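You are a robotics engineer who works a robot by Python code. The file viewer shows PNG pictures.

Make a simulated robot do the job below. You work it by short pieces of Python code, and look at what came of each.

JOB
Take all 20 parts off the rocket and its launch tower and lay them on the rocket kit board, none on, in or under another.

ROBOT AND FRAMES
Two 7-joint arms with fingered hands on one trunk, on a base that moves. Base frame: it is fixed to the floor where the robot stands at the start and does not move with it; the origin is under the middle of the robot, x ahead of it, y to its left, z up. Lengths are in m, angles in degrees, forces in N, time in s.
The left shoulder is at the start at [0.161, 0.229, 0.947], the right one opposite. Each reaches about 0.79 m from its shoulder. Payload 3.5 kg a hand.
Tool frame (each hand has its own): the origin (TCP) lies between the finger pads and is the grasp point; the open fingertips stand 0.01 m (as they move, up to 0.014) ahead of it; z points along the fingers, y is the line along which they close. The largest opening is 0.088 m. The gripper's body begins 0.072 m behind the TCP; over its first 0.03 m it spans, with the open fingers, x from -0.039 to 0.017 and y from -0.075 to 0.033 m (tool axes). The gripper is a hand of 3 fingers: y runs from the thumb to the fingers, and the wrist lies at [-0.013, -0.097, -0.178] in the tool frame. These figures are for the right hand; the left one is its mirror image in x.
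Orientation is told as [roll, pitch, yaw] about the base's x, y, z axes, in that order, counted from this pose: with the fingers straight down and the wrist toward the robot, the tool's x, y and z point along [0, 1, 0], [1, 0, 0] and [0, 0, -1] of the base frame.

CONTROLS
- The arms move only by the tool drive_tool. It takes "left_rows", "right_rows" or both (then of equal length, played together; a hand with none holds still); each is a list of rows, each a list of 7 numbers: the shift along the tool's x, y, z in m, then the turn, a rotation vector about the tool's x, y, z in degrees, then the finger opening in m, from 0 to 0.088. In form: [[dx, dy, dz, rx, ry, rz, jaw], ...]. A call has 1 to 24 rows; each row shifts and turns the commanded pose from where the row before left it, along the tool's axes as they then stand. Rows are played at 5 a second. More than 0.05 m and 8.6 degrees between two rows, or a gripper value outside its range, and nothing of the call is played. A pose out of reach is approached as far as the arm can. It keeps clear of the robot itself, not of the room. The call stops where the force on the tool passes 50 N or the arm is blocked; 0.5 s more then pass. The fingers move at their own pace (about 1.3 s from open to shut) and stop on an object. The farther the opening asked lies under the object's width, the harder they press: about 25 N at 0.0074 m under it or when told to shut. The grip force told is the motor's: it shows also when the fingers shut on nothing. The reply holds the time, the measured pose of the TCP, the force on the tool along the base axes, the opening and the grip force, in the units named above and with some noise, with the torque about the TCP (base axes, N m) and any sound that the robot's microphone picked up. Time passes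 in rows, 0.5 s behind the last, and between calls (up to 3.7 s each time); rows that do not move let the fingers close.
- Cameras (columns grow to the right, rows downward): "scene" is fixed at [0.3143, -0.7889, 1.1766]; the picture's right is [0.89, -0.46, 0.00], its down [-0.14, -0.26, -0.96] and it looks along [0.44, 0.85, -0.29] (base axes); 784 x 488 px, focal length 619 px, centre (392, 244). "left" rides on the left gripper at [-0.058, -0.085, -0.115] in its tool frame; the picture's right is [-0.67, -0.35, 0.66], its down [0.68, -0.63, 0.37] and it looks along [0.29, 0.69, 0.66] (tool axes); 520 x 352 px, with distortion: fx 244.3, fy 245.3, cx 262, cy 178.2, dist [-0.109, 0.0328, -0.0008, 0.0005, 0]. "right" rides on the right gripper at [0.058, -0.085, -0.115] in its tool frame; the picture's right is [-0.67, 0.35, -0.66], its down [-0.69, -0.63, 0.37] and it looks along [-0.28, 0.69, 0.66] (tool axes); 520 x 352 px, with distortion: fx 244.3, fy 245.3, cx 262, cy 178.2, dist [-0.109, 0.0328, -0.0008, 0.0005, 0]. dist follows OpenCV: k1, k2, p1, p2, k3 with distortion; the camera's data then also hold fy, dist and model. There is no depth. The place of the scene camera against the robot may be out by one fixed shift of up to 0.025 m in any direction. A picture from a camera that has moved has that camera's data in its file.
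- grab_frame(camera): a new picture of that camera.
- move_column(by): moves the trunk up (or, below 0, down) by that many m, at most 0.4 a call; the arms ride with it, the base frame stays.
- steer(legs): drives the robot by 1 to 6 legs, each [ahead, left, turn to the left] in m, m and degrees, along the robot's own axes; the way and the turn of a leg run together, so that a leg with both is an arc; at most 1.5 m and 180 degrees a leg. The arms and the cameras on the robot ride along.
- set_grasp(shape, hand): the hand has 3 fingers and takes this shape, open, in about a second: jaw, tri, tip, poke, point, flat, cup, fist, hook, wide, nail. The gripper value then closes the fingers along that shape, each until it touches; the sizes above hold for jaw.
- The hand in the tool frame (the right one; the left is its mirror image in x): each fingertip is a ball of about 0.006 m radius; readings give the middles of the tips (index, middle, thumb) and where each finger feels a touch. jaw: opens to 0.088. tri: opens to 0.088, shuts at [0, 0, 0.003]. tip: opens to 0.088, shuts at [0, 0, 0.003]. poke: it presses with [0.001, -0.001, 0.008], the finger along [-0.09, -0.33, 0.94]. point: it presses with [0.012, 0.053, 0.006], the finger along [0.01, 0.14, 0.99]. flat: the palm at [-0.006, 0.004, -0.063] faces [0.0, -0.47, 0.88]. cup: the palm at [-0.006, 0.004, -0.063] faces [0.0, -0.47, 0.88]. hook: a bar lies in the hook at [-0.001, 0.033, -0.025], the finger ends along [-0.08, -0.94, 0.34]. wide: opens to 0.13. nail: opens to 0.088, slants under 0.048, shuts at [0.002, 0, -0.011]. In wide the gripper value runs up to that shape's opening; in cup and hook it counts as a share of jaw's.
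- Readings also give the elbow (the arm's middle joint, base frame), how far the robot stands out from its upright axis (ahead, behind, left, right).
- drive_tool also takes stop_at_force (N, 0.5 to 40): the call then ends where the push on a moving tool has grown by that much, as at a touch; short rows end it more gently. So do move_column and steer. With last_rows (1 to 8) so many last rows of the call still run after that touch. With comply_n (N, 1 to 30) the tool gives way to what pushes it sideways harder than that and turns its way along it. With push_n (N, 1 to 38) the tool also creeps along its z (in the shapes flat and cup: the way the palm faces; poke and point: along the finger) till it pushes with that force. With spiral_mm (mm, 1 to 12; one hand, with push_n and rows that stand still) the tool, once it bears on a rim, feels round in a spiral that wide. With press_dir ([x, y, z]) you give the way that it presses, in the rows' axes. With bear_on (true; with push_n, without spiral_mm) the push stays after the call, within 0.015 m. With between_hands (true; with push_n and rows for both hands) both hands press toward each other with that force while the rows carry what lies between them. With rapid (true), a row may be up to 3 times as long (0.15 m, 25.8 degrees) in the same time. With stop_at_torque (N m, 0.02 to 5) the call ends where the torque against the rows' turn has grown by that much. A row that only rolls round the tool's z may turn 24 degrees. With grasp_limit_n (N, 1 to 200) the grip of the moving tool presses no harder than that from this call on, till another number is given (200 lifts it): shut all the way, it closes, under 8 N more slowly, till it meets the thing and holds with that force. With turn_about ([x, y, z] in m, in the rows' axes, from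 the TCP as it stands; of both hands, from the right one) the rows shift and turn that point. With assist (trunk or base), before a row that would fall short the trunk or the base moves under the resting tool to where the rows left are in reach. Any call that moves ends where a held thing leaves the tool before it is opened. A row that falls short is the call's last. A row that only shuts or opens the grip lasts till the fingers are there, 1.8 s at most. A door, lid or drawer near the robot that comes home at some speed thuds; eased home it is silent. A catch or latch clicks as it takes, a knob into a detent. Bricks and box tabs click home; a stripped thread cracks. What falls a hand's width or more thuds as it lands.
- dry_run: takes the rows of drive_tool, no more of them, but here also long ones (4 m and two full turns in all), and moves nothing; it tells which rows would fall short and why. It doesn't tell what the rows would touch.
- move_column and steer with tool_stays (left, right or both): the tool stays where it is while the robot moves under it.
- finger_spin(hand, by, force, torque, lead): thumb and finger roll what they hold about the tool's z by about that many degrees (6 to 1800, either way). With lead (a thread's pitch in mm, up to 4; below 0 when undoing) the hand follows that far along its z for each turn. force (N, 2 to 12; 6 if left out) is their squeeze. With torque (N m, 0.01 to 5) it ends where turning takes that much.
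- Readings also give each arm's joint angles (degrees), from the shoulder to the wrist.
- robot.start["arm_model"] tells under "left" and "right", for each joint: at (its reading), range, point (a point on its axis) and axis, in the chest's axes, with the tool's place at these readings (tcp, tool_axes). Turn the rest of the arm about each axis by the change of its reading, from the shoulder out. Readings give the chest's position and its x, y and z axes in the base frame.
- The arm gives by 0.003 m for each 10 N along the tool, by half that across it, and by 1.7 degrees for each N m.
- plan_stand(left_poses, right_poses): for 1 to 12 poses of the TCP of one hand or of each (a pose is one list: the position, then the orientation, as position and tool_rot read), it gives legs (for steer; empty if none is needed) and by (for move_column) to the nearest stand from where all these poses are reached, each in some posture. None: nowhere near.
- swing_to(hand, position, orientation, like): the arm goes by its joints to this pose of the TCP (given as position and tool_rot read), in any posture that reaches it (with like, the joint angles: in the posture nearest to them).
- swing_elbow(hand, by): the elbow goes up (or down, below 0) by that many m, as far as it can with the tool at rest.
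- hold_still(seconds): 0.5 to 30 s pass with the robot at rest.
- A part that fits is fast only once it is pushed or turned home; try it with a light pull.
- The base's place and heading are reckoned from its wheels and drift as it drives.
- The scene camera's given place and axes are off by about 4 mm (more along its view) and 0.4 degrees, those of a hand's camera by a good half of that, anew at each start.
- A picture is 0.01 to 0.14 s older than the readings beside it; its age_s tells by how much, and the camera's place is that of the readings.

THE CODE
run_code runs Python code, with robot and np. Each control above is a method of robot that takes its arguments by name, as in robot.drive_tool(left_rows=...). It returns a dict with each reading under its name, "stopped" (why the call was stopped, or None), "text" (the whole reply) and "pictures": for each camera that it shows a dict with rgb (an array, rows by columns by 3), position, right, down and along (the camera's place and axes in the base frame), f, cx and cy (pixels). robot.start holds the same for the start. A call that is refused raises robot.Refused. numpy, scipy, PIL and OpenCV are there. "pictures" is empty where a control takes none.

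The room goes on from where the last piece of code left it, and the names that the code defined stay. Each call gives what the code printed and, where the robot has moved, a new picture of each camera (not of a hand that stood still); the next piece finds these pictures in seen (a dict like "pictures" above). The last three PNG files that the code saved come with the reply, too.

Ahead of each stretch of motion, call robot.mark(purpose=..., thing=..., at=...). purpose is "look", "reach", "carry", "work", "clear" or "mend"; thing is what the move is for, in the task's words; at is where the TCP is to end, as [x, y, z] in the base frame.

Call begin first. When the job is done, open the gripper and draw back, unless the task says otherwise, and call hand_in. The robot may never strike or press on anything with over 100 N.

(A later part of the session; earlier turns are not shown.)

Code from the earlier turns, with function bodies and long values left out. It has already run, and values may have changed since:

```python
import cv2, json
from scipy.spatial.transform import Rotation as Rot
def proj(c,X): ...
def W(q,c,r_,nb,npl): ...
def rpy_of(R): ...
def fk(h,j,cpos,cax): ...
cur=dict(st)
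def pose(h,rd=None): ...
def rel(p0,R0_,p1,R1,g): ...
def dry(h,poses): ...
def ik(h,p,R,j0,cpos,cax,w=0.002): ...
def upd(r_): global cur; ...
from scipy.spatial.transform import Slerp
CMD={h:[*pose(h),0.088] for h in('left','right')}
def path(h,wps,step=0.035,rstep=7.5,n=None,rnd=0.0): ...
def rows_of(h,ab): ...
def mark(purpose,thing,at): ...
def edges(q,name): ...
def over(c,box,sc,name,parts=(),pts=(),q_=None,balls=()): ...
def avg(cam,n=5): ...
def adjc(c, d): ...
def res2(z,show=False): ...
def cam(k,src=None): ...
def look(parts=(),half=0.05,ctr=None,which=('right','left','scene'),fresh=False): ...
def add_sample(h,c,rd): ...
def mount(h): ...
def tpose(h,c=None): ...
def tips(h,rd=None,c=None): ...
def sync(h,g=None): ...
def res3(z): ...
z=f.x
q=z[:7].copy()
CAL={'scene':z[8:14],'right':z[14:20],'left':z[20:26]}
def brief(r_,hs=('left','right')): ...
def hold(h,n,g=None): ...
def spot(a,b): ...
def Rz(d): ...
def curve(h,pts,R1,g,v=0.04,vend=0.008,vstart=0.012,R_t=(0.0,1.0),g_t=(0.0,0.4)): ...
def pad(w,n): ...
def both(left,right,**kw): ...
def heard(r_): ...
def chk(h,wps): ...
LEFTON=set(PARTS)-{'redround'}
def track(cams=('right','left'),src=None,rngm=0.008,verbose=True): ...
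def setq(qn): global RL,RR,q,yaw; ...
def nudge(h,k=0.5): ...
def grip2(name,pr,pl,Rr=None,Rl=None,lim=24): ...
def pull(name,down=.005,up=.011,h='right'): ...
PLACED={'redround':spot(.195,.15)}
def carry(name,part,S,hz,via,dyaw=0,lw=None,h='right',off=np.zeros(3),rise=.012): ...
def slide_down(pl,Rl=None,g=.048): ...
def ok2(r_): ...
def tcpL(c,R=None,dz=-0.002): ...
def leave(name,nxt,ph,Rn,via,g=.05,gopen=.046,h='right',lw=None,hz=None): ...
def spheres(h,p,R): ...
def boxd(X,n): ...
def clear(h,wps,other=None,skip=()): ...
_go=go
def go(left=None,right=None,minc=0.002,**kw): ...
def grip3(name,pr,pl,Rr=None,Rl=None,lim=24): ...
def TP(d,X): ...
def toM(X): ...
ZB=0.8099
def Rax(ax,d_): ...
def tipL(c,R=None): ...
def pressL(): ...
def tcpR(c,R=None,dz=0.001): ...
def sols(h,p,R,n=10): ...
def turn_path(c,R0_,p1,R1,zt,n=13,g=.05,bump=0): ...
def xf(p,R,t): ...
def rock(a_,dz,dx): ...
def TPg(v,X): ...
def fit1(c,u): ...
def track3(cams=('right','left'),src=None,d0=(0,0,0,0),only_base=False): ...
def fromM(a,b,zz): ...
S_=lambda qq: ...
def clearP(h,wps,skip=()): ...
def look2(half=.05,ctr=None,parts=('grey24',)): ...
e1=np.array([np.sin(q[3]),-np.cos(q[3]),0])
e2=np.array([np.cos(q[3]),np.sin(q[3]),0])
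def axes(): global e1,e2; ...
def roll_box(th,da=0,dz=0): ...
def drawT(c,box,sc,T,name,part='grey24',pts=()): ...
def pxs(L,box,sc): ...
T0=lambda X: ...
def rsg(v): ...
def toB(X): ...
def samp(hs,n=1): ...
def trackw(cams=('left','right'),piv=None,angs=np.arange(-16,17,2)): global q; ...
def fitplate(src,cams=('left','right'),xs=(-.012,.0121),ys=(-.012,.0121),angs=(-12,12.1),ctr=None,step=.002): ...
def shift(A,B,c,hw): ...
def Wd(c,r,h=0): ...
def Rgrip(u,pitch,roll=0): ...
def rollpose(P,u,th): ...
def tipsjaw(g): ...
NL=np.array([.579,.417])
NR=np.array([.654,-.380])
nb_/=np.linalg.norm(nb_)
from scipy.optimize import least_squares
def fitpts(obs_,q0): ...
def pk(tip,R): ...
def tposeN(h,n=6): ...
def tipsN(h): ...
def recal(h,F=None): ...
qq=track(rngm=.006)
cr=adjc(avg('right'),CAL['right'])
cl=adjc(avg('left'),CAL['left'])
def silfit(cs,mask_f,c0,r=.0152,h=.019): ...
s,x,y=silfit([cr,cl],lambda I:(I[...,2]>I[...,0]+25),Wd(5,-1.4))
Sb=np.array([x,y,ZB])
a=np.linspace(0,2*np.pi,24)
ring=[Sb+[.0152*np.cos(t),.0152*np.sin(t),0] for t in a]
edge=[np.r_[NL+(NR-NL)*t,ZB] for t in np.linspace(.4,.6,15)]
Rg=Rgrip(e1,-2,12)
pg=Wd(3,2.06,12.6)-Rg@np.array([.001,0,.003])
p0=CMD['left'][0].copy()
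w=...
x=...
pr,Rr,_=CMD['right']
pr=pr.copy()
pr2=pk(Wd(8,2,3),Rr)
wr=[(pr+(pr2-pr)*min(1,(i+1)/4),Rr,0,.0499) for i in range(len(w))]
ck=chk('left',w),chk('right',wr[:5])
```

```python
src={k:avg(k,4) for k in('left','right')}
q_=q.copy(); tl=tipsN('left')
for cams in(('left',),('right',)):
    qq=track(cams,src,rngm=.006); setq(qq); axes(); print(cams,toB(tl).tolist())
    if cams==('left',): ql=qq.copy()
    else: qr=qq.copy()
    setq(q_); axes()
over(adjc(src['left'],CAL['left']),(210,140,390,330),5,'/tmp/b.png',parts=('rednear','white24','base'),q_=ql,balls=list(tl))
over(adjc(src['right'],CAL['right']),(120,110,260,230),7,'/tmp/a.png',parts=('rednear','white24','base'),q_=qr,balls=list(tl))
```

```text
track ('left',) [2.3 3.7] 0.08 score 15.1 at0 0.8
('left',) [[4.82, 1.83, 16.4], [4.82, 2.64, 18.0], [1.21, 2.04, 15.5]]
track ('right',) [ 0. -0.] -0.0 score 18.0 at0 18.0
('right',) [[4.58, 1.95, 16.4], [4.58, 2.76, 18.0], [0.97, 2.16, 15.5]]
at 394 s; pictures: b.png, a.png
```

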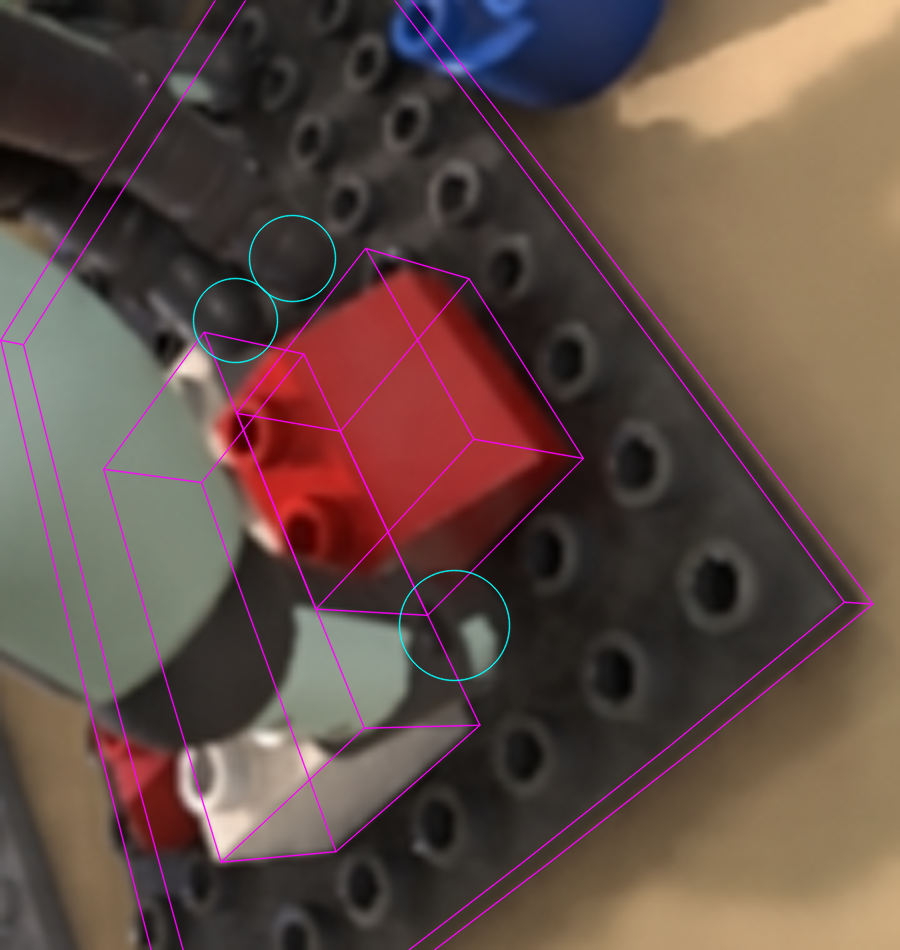

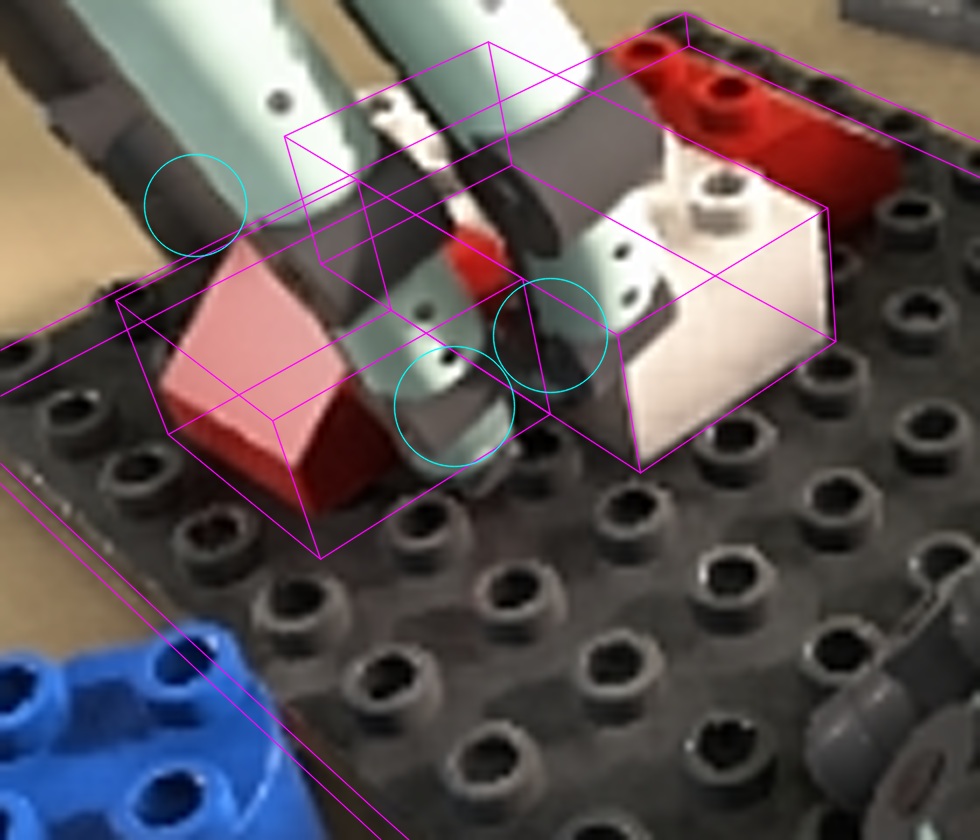

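```python
cL=adjc(src['left'],CAL['left']); cR=adjc(src['right'],CAL['right'])
def triB(obs):
    def res(x): return np.concatenate([proj(c,W(qq,x[0],x[1],0,0)+[0,0,x[2]*1e-3])[0]-((np.array(uv)+.5)/s-.5+o) for c,qq,uv,s,o in obs])
    m=least_squares(res,[3,2,10]); return m.x.round(2),np.abs(m.fun).max().round(1)
for n,a,b in[('lip right',(403,268),(297,465)),('lip left',(543,455),(160,385)),('top left',(365,575),(240,228)),('bottom right',(432,266),(310,510)),('bottom left',(570,455),(168,415))]:
    print(n,triB([(cL,ql,a,5,np.array([210,140])),(cR,qr,b,7,np.array([120,110]))]))
over(cL,(235,180,335,275),9,'/tmp/b.png')
over(cR,(130,130,215,200),11,'/tmp/a.png')
```

```text
lip right (array([ 3.96,  1.07, 12.02]), np.float64(0.2))
lip left (array([2.01, 1.06, 6.5 ]), np.float64(0.3))
top left (array([ 1.81,  2.23, 20.09]), np.float64(3.1))
bottom right (array([4.03, 1.02, 6.81]), np.float64(0.3))
bottom left (array([2.01, 1.02, 2.24]), np.float64(0.5))
at 394 s; pictures: b.png, a.png
```

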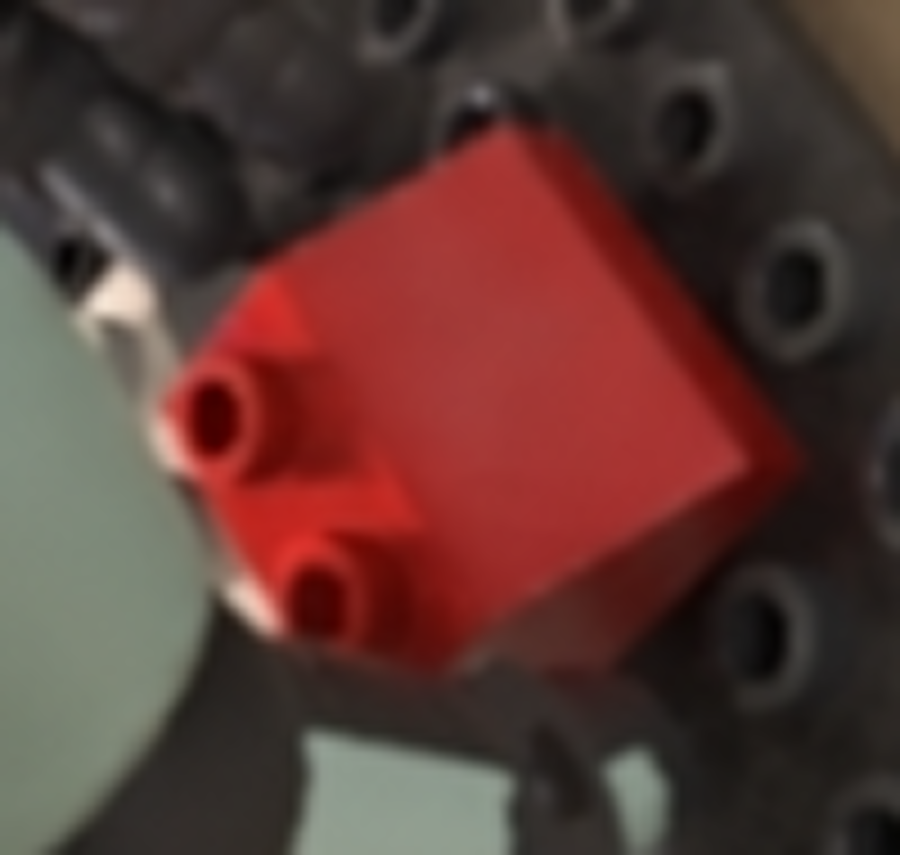

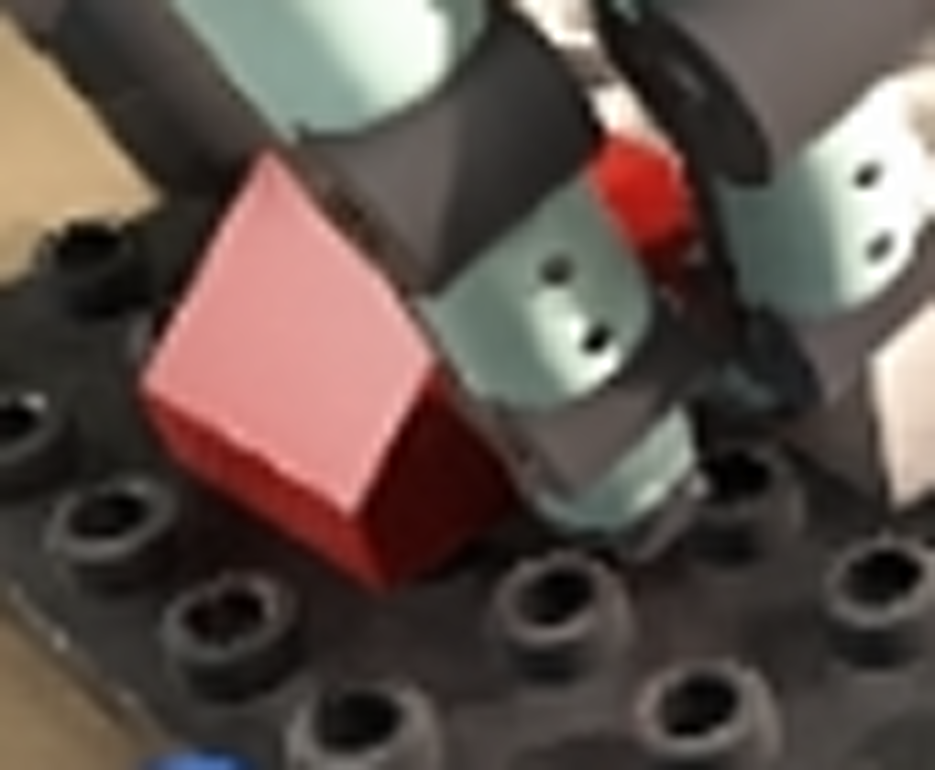

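```python
setq(ql); axes(); recal('left',[0,0,0])
Rg=Rgrip(e1,-5,10); pg=Wd(2.93,2.06,12.7)-Rg@np.array([.001,0,.003])
print(toB(pg+tipsjaw(.028)@Rg.T))
pr,Rr,_=CMD['right']; pr=pr.copy(); p0=CMD['left'][0].copy()
wl=[((p0+pg)/2,Rg,.046),(pg,Rg,.046),(pg,Rg,.034),(pg,Rg,.0275),(pg,Rg,.0275),(pg,Rg,.0275)]
wr=[(pr-[0,0,d],Rr,0) for d in(.0015,.003,.004,.004,.004,.004)]
mark('reach','near red slope',pg)
r_=_go(left=wl,right=wr)
samp('left right',1)
setq(track(('left',),rngm=.004)); axes(); print(toB(tipsN('left')))
look(('rednear','white24','base'),.045,ctr=Wd(3,2,10),which=('right','left'))
```

```text
recal left [1.6 2.1 0.3] [0.1 0.4 0.4]
[[ 4.17  1.69 13.4 ]
 [ 4.15  2.56 15.8 ]
 [ 1.69  1.99 11.8 ]]
t 396.7 stopped: None ['left_mean force: [-1.38, -1.01, 2.92]', 'right_mean force: [3.45, -3.28, 13.86]']
  l [0.6971 0.0627 0.8329] [  9.7  -5.1 -95. ] F [-2.5, -1.9, 8.4] M [-0.19, 0.04, -0.06] gap 0.0243 grip 1.6 err [-1.7 -3.2  1. ]
  r [ 0.6936 -0.0241  0.8214] [44.1 -1.1 14. ] F [3.8, -7.4, 20.5] M [0.41, -0.23, -0.23] gap 0.0001 grip 0.0 err [ 0.5 -3.7  5.4]
397.2 l [-0.9, -2.5, 1.5] [-1.92, -1.91, 4.72] 0.024 1.0 [[-5.0, 18.7, 3.2], [9.4, 19.8, 2.5], [-0.3, -19.8, 3.4]] [[-0.0059, 0.0176, 0.0037], None, None]
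397.2 r [3.0, -0.1, 8.2] [4.02, -4.19, 14.15] 0.0001 0.2 [[1.9, 0.2, 1.9], [-8.1, -2.8, -39.5], [5.1, -3.3, -34.7]] [[-0.0024, 0.0018, 0.0056], None, None]
track ('left',) [-1.2 -2.1] 0.72 score 15.1 at0 1.5
[[ 4.12  1.66 14.2 ]
 [ 4.18  2.55 17.5 ]
 [ 1.69  1.97 11.4 ]]
at 397 s; pictures: scene, left, a.png
```

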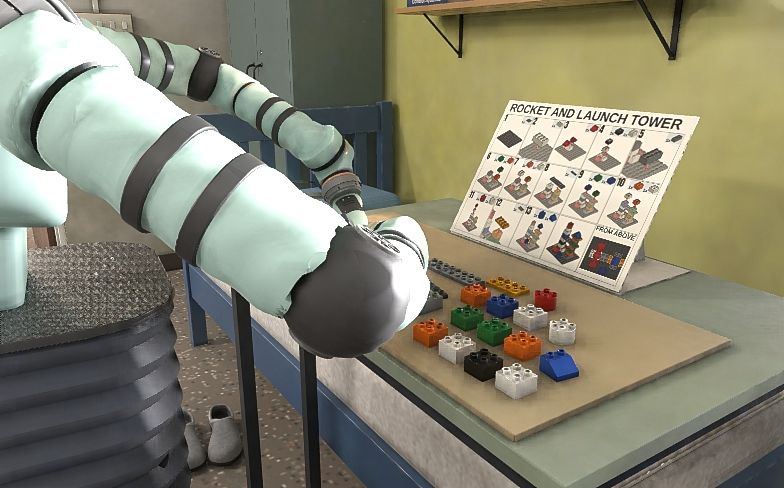

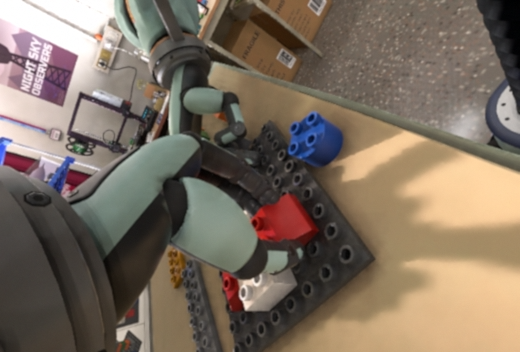

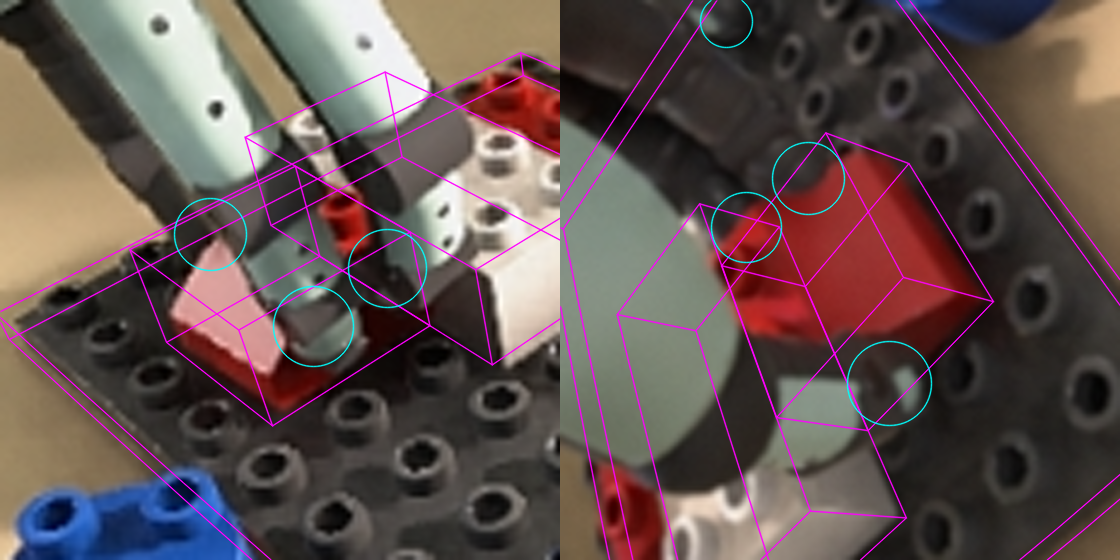

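```python
samp('left',5); print(cur['right_force'],cur['right_mean force'])
src={k:avg(k,4) for k in('left','right')}
ql=track(('left',),src,rngm=.004); qr=track(('right',),src,rngm=.006); setq(ql); axes(); tl=tipsN('left'); print(toB(tl))
cL=adjc(src['left'],CAL['left']); cR=adjc(src['right'],CAL['right'])
over(cL,(235,170,335,275),9,'/tmp/b.png',balls=list(tl))
over(cR,(130,130,215,200),11,'/tmp/a.png')
```

```text
397.7 l [-2.0, -2.3, 5.5] [-1.21, -2.33, 4.08] 0.0238 0.9 [[-5.0, 18.7, 3.2], [9.9, 20.3, 1.9], [-1.2, -18.9, 3.4]] None
398.2 l [-0.2, -0.4, 0.9] [-0.6, -1.74, 2.88] 0.027 0.9 [[-4.7, 20.9, 3.1], [8.5, 21.3, 4.4], [0.0, -19.7, 3.4]] None
398.8 l [-0.8, -1.7, 3.3] [-0.81, -1.55, 1.84] 0.0269 0.7 [[-4.7, 20.9, 3.1], [8.5, 21.3, 4.4], [0.0, -19.7, 3.4]] None
399.3 l [0.3, -0.3, 0.1] [-0.53, -1.9, 2.16] 0.0269 0.2 [[-4.8, 19.7, 3.1], [8.5, 21.3, 4.4], [0.0, -19.7, 3.4]] None
399.8 l [-1.1, -2.2, 3.1] [-0.88, -1.59, 1.68] 0.0269 0.3 [[-4.8, 19.7, 3.1], [8.5, 21.3, 4.4], [0.0, -19.7, 3.4]] None
[4.0, -6.8, 21.0] [3.59, -3.38, 14.27]
track ('left',) [-0.  0.] -0.15 score 14.7 at0 14.6
track ('right',) [-0.6 -3.4] 0.12 score 21.4 at0 3.0
[[ 4.24  1.77 12.4 ]
 [ 4.34  2.61 13.6 ]
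 [ 1.75  2.09  9.5 ]]
at 400 s; pictures: scene, b.png, a.png
```

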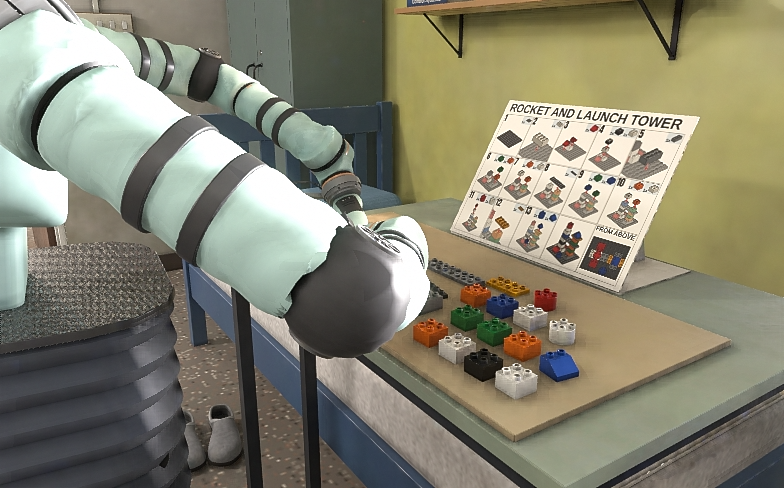

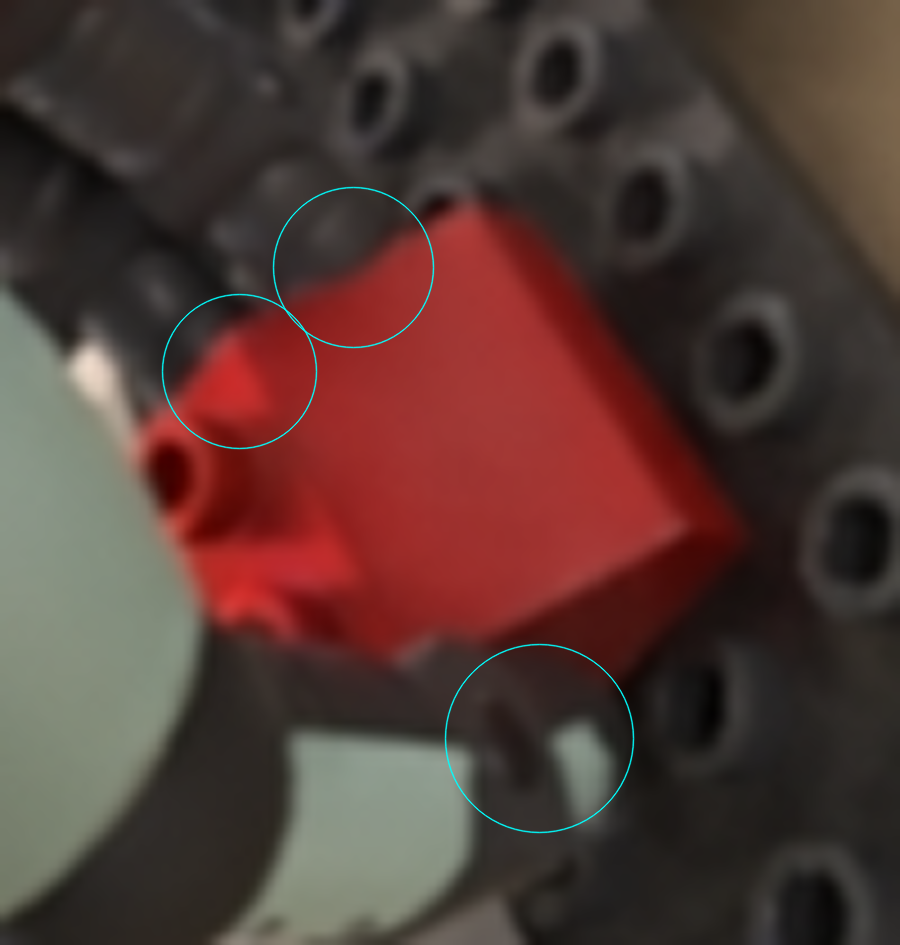

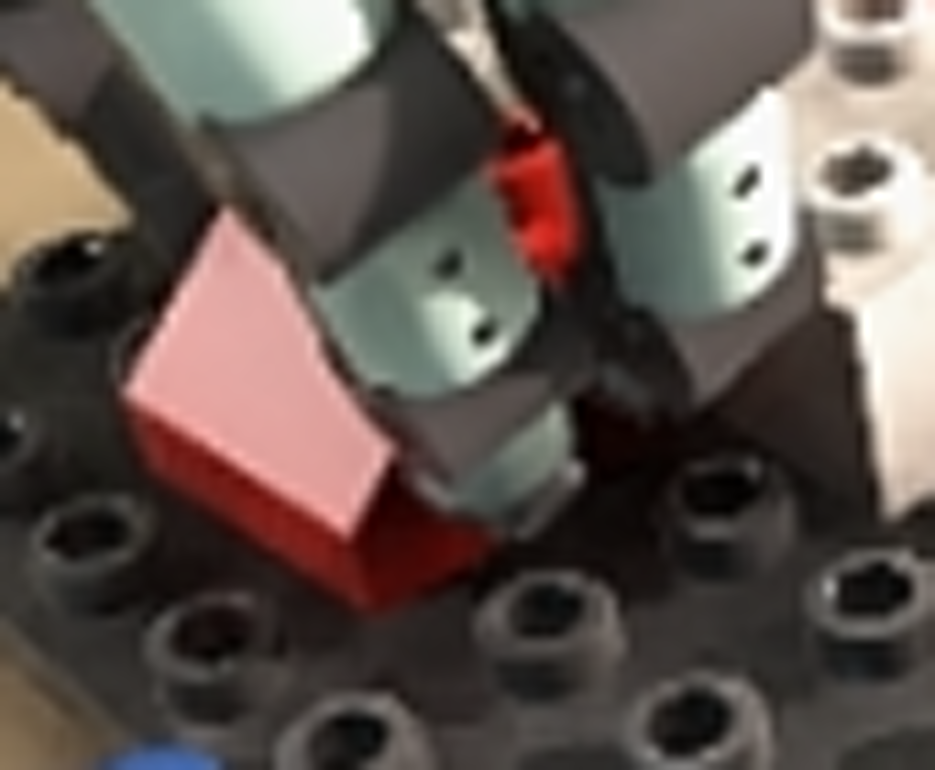

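```python
p0,Rl,_=CMD['left']; p0=p0.copy(); P=Wd(2,2,1.5)
wl=[]
for th,up,sl_,sn in[(0,.7,0,0),(3,2,1,0),(8,8,2,1),(10,13,14,4),(8,13,48,12),(3,8,78,18),(-3,-1,88,20),(-5,-6,88,20)]:
    Q=rollpose(P,e1,th); wl.append((P+Q@(p0-P)+(np.array([0,0,up])-e1*sl_-e2*sn)*1e-3,Q@Rl,.0238,.0499))
    print(toB(wl[-1][0]+tipsjaw(.027)@wl[-1][1].T).tolist())
ck=chk('left',wl); print(ck,clear('left',wl,skip=('rednear',)),clearP('left',wl)); assert '!' not in ck
mark('carry','near red slope',wl[-1][0])
r_=_go(left=wl,rstep=8.5)
print(toB(tipsN('left')))
look(('white24','base'),.09,ctr=Wd(0,2,5),which=('right','left'))
```

```text
[[3.97, 1.76, 14.0], [3.97, 2.64, 16.4], [1.57, 2.09, 12.6]]
[[3.87, 1.76, 16.9], [3.86, 2.64, 19.3], [1.47, 2.09, 13.5]]
[[3.72, 1.7, 25.5], [3.7, 2.57, 27.9], [1.35, 2.02, 18.8]]
[[2.93, 1.51, 31.5], [2.9, 2.38, 33.9], [0.57, 1.83, 23.5]]
[[0.81, 1.0, 30.5], [0.78, 1.88, 32.9], [-1.56, 1.33, 23.8]]
[[-1.01, 0.62, 22.9], [-1.03, 1.5, 25.3], [-3.41, 0.95, 19.5]]
[[-1.57, 0.5, 10.7], [-1.57, 1.37, 13.1], [-3.98, 0.82, 11.2]]
[[-1.55, 0.5, 4.6], [-1.54, 1.37, 7.0], [-3.95, 0.82, 6.4]]
[52, 53, 53, 52, 51, 49, 48, 48] ((np.float64(0.037), 'white24', 7, 0), (np.float64(0.074), 'hand', [7, 7], 0)) (np.float64(0.046), 'blueround', 7, 0)
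t 401.4 stopped: stopped in row 6 (left hand): the held thing left the tool; the commanded pose is now the measured one ['right_touch: [[-0.002, 0.0035, 0.0041], -, -]', 'stopped in row 6 (left hand): the held thing left the tool; the commanded pose is now the measured one']
  l [0.6943 0.0914 0.8447] [ 10.1 -14.4 -95.2] F [0.5, -0.5, -0.1] M [0.04, -0.07, -0.03] gap 0.0224 grip 0.0 err [0. 0. 0.]
  r [ 0.6936 -0.0212  0.822 ] [44.1 -1.  14.1] F [-0.2, 0.4, 2.3] M [-0.09, -0.01, 0.02] gap 0.0001 grip 0.0 err [ 0.6 -0.8  6. ]
[[ 2.27  1.37 27.5 ]
 [ 2.35  2.22 31.6 ]
 [ 0.09  1.68 21.2 ]]
at 401 s; pictures: scene, left, a.png
```

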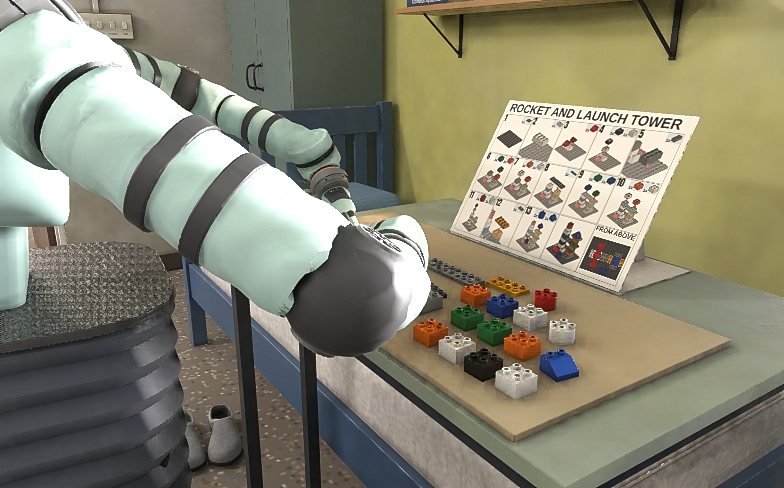

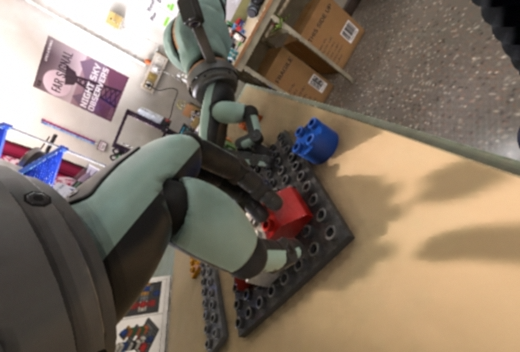

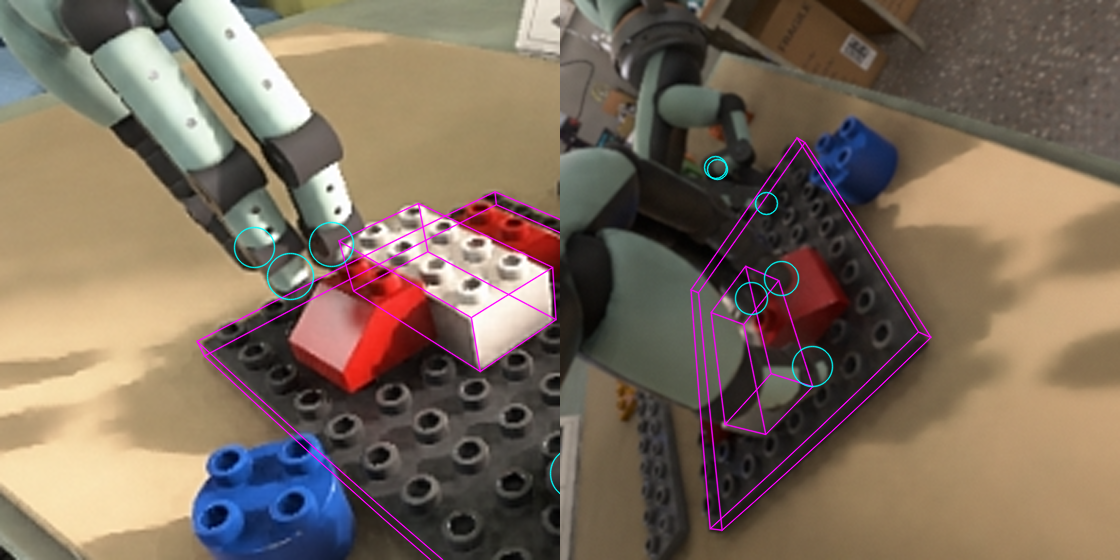

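```python
sync('left'); CMD['left'][0]=tposeN('left')[0]; sync('right'); CMD['right'][0]=tposeN('right')[0]-[0,0,.0015]
setq(track(('left',),rngm=.004)); axes()
qr=track(('right',),rngm=.006); tr=tipsN('right')[0]; cell=W(qr,8,2,0,0); print((tr-cell)*1e3)
pr,Rr,_=CMD['right']; pr=pr.copy()
G=.044; Rg=Rgrip(e1,0,9); fo=np.array([.002,G/2+.0055,.003])
P=Wd(2,2.14,1.5)
def ball(th,d,hp=11): return P+rollpose(P,e1,th)@(e1*(.0361-d*1e-3)+[0,0,hp*1e-3])
p0,R0l,_=CMD['left']; f0=p0+R0l@fo; sl=Slerp([0,1],Rot.from_matrix([R0l,Rg]))
wl=[]
for f,t in[(f0+[0,0,.005]+e1*.004,.2),(Wd(3.9,2.1,35),.6),(Wd(4.65,2.1,31),1),(Wd(4.7,2.12,22),1),(Wd(4.6,2.14,17.5),1),(ball(8,0),1),(ball(8,4),1),(ball(10,7),1),(ball(15,7.5),1),(ball(21,7),1),(ball(28,6),1),(ball(35,4.5),1),(ball(42,3),1),(ball(44,2),1),(ball(34,-1),1),(ball(20,-2),1),(ball(8,-4),1),(Wd(4.74,2.14,12.6),1)]:
    R1=sl(t).as_matrix(); wl.append((f-R1@fo,R1,G,.0499)); print(toB(wl[-1][0]+tipsjaw(G)@R1.T).tolist())
wr=[(pr+np.array([0,0,-d])*1e-3+e1*s*1e-3,Rr,0,.0499) for d,s in[(0,0),(1,0),(2.5,0),(4,0),(5,0),(5,0),(5,.5)]+[(5,1.5)]*5+[(5,1),(5,.5),(4,0),(3,0),(2,0),(1,0)]]
ck=chk('left',wl); print(ck,clear('left',wl,wr,skip=('rednear',))); assert '!' not in ck
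mark('work','near red slope, lever it off its studs',wl[13][0])
r_=_go(left=wl,right=wr,rstep=8.5)
setq(track(('left',),rngm=.006)); axes(); print(toB(tipsN('left')))
look(('rednear','white24','base'),.05,ctr=Wd(3,2,10),which=('right','left'))
```

```text
track ('left',) [0.8 1.9] -0.22 score 12.9 at0 2.4
track ('right',) [-2.2 -2.9] -0.03 score 20.9 at0 2.8
[ 3.43854352 -1.12680278  5.56215112]
[[3.29, 1.3, 36.4], [3.27, 2.17, 38.8], [-0.14, 1.62, 27.3]]
[[3.91, 1.66, 33.9], [3.89, 2.54, 36.1], [0.43, 1.97, 30.1]]
[[4.65, 1.66, 29.9], [4.65, 2.54, 32.1], [1.16, 1.96, 31.7]]
[[4.7, 1.68, 20.9], [4.7, 2.56, 23.1], [1.21, 1.98, 22.7]]
[[4.6, 1.7, 16.4], [4.6, 2.58, 18.6], [1.11, 2.0, 18.2]]
[[4.17, 1.7, 16.3], [4.17, 2.58, 18.5], [0.68, 2.0, 18.1]]
[[3.92, 1.7, 15.8], [3.92, 2.58, 18.0], [0.43, 2.0, 17.5]]
[[3.7, 1.7, 16.3], [3.7, 2.58, 18.5], [0.21, 2.0, 18.1]]
[[3.57, 1.7, 18.4], [3.57, 2.58, 20.6], [0.08, 2.0, 20.2]]
[[3.47, 1.7, 21.1], [3.47, 2.58, 23.3], [-0.01, 2.0, 22.9]]
[[3.36, 1.7, 24.2], [3.36, 2.58, 26.4], [-0.13, 2.0, 26.0]]
[[3.24, 1.7, 27.5], [3.24, 2.58, 29.7], [-0.25, 2.0, 29.3]]
[[3.09, 1.7, 30.7], [3.09, 2.58, 32.9], [-0.39, 2.0, 32.5]]
[[3.07, 1.7, 32.0], [3.07, 2.58, 34.2], [-0.42, 2.0, 33.8]]
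[[3.56, 1.7, 30.3], [3.56, 2.58, 32.5], [0.07, 2.0, 32.0]]
[[4.03, 1.7, 23.8], [4.03, 2.58, 26.0], [0.54, 2.0, 25.5]]
[[4.42, 1.7, 16.9], [4.42, 2.58, 19.1], [0.93, 2.0, 18.6]]
[[4.74, 1.7, 11.5], [4.74, 2.58, 13.7], [1.25, 2.0, 13.3]]
[49, 50, 49, 50, 51, 51, 51, 51, 51, 50, 50, 50, 49, 49, 49, 50, 51, 52] ((np.float64(0.035), 'white24', 7, 17), (np.float64(0.067), 'hand', [7, 7], 17))
t 405.3 stopped: None []
  l [0.6998 0.0637 0.8301] [  8.9  -0.  -94.8] F [0.1, 1.4, 0.2] M [-0.01, 0.05, 0.01] gap 0.0453 grip 0.1 err [ 1.5 -0.5 -1.5]
  r [ 0.6952 -0.0227  0.8223] [44.  -1.  14.1] F [0.7, -4.3, 8.9] M [0.1, -0.1, -0.05] gap 0.0001 grip 0.1 err [ 1.7 -1.6  2.8]
track ('left',) [-1.4 -6.3] -0.41 score 10.9 at0 2.6
[[ 4.42  1.88 10.2 ]
 [ 4.41  2.75 11.9 ]
 [ 0.71  2.13 12.  ]]
at 405 s; pictures: scene, left, a.png
```

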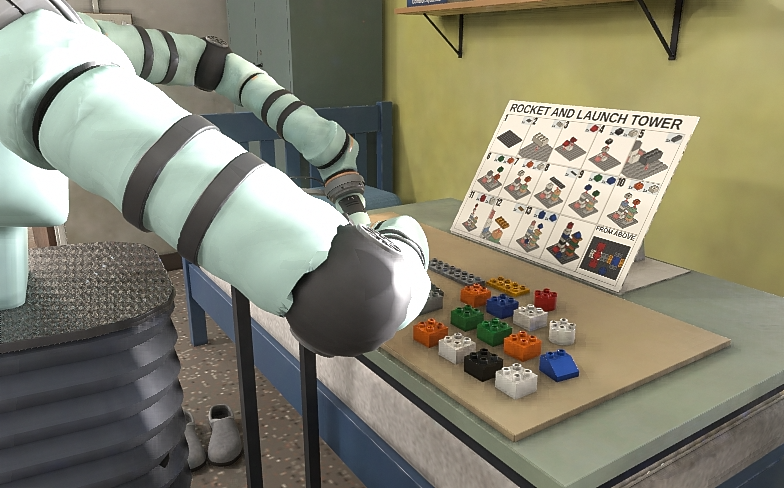

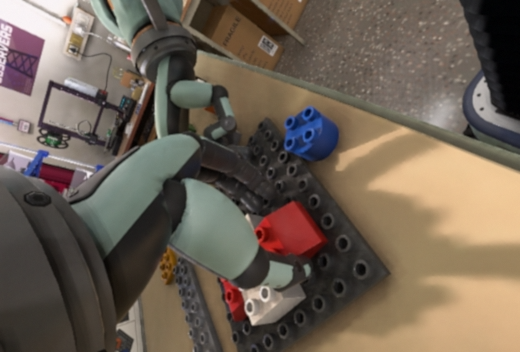

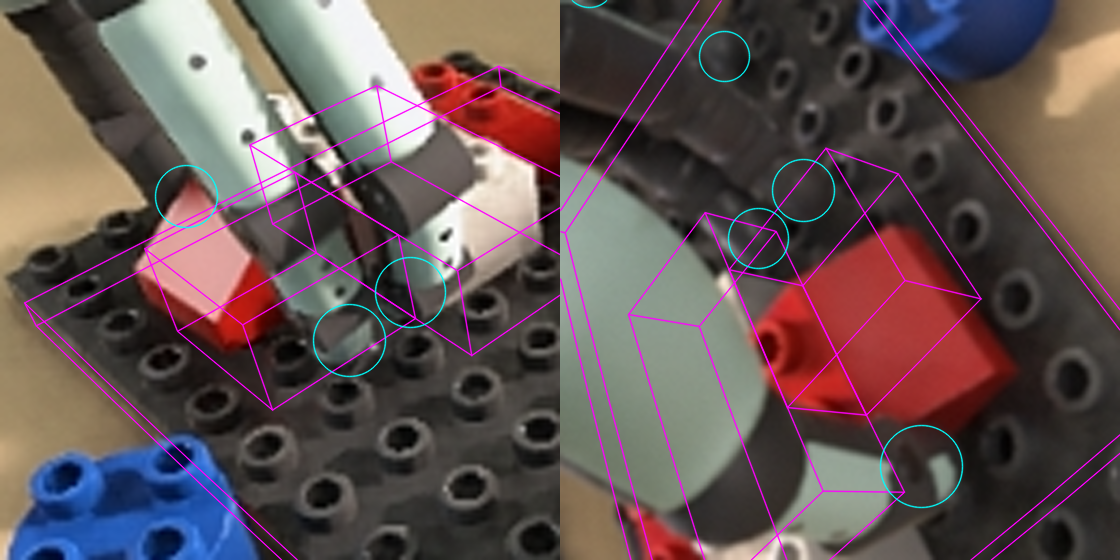

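```python
qq=q.copy(); qq[:3]-=e1*q[4]; setq(qq); axes()
src={k:avg(k,4) for k in('left','right')}
ql=track(('left',),src,rngm=.004); qr=track(('right',),src,rngm=.006); setq(qr); axes(); print('R tip',toB(tipsN('right'))[0],q[:2]-z[:2],np.degrees(q[3]-z[3])); setq(ql); axes(); tl=tipsN('left'); print(toB(tl))
cL=adjc(src['left'],CAL['left']); cR=adjc(src['right'],CAL['right'])
over(cL,(210,140,390,330),5,'/tmp/b.png',parts=('rednear','white24','base'),q_=ql,balls=list(tl))
over(cR,(100,110,290,290),5,'/tmp/a.png',parts=('rednear','white24','redfar','base'),q_=qr,balls=[tipsN('right')[0]])
```

```text
track ('left',) [-0.2 -0.1] 0.13 score 17.1 at0 16.8
track ('right',) [-0.8 -3. ] -0.15 score 23.2 at0 4.3
R tip [8.75 2.23 5.1 ] [0.00513744 0.00747802] -12.711953448653592
[[ 5.41  1.9  10.2 ]
 [ 5.4   2.77 11.9 ]
 [ 1.7   2.15 12.  ]]
at 405 s; pictures: b.png, a.png
```

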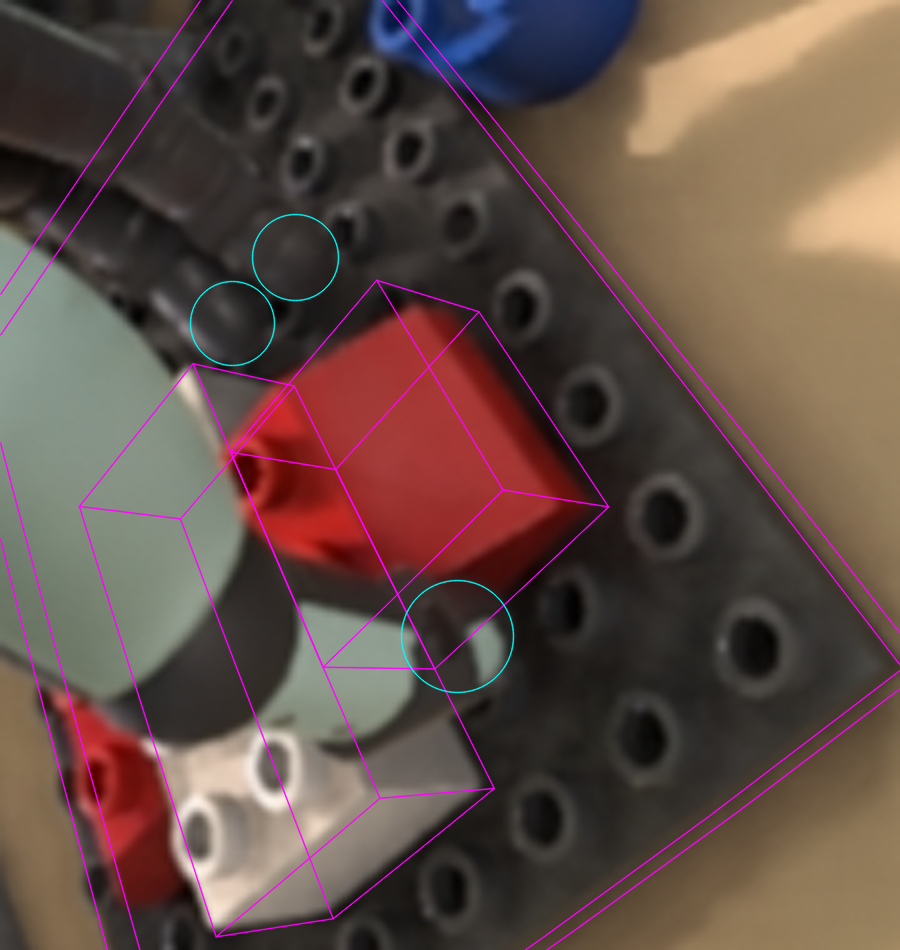

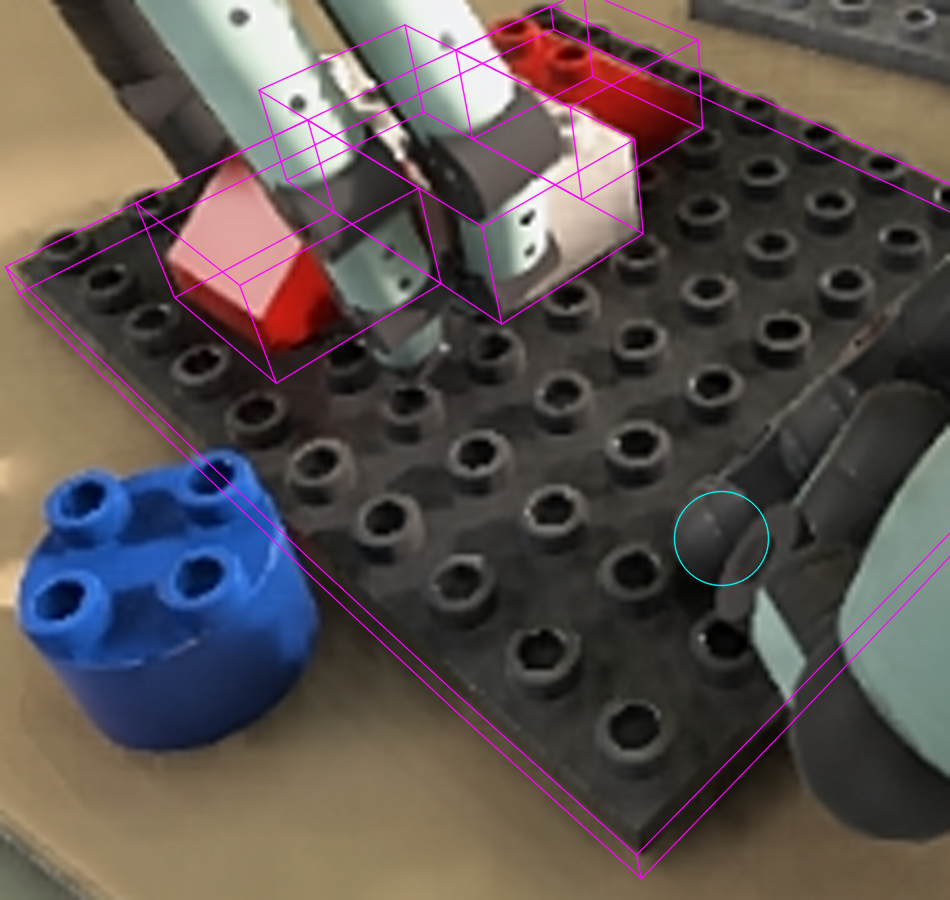

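```python
found=[]
for k,v in list(globals().items()):
    if isinstance(v,dict):
        if 'rgb' in v: found.append((k,None,v))
        else:
            for k2,v2 in v.items():
                if isinstance(v2,dict) and 'rgb' in v2: found.append((k,k2,v2))
for k2,v2 in robot.start['pictures'].items(): found.append(('start',k2,v2))
print([(a,b,np.round(c['position'],2).tolist()) for a,b,c in found])
c=adjc(robot.start['pictures']['scene'],CAL['scene']); uv=proj(c,W(z[:7],3,2,0,0))[0]; print(uv)
x0,y0=int(uv[0]-35),int(uv[1]-40)
over(c,(x0,y0,x0+80,y0+60),12,'/tmp/a.png',parts=('rednear',),q_=z[:7])
over(c,(x0,y0,x0+80,y0+60),12,'/tmp/b.png')
```

```text
[('seen', 'scene', [0.31, -0.79, 1.18]), ('seen', 'right', [0.62, -0.08, 0.94]), ('seen', 'left', [0.63, 0.15, 0.93]), ('P0', 'scene', [0.31, -0.79, 1.18]), ('P0', 'right', [0.39, -0.14, 1.25]), ('P0', 'left', [0.41, 0.2, 1.25]), ('src', 'left', [0.63, 0.15, 0.93]), ('src', 'right', [0.62, -0.08, 0.94]), ('SC', None, [0.31, -0.78, 1.16]), ('P1', 'scene', [0.31, -0.79, 1.18]), ('P1', 'right', [0.62, 0.07, 1.15]), ('P1', 'left', [0.6, 0.2, 1.05]), ('cs', None, [0.31, -0.78, 1.16]), ('P2', 'scene', [0.31, -0.79, 1.18]), ('P2', 'right', [0.63, 0.08, 1.09]), ('P2', 'left', [0.62, 0.15, 1.03]), ('Pn', 'left', [0.59, -0.02, 0.95]), ('Pn', 'right', [0.68, -0.04, 0.94]), ('cl', None, [0.56, -0.02, 0.93]), ('cr', None, [0.62, -0.09, 0.94]), ('cR', None, [0.62, -0.08, 0.94]), ('cL', None, [0.63, 0.15, 0.94]), ('now', None, [0.31, -0.79, 1.18]), ('start', 'scene', [0.31, -0.79, 1.18]), ('start', 'right', [0.39, -0.14, 1.25]), ('start', 'left', [0.41, 0.2, 1.25])]
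[356.18905092 281.17582427]
at 405 s; pictures: a.png, b.png
```

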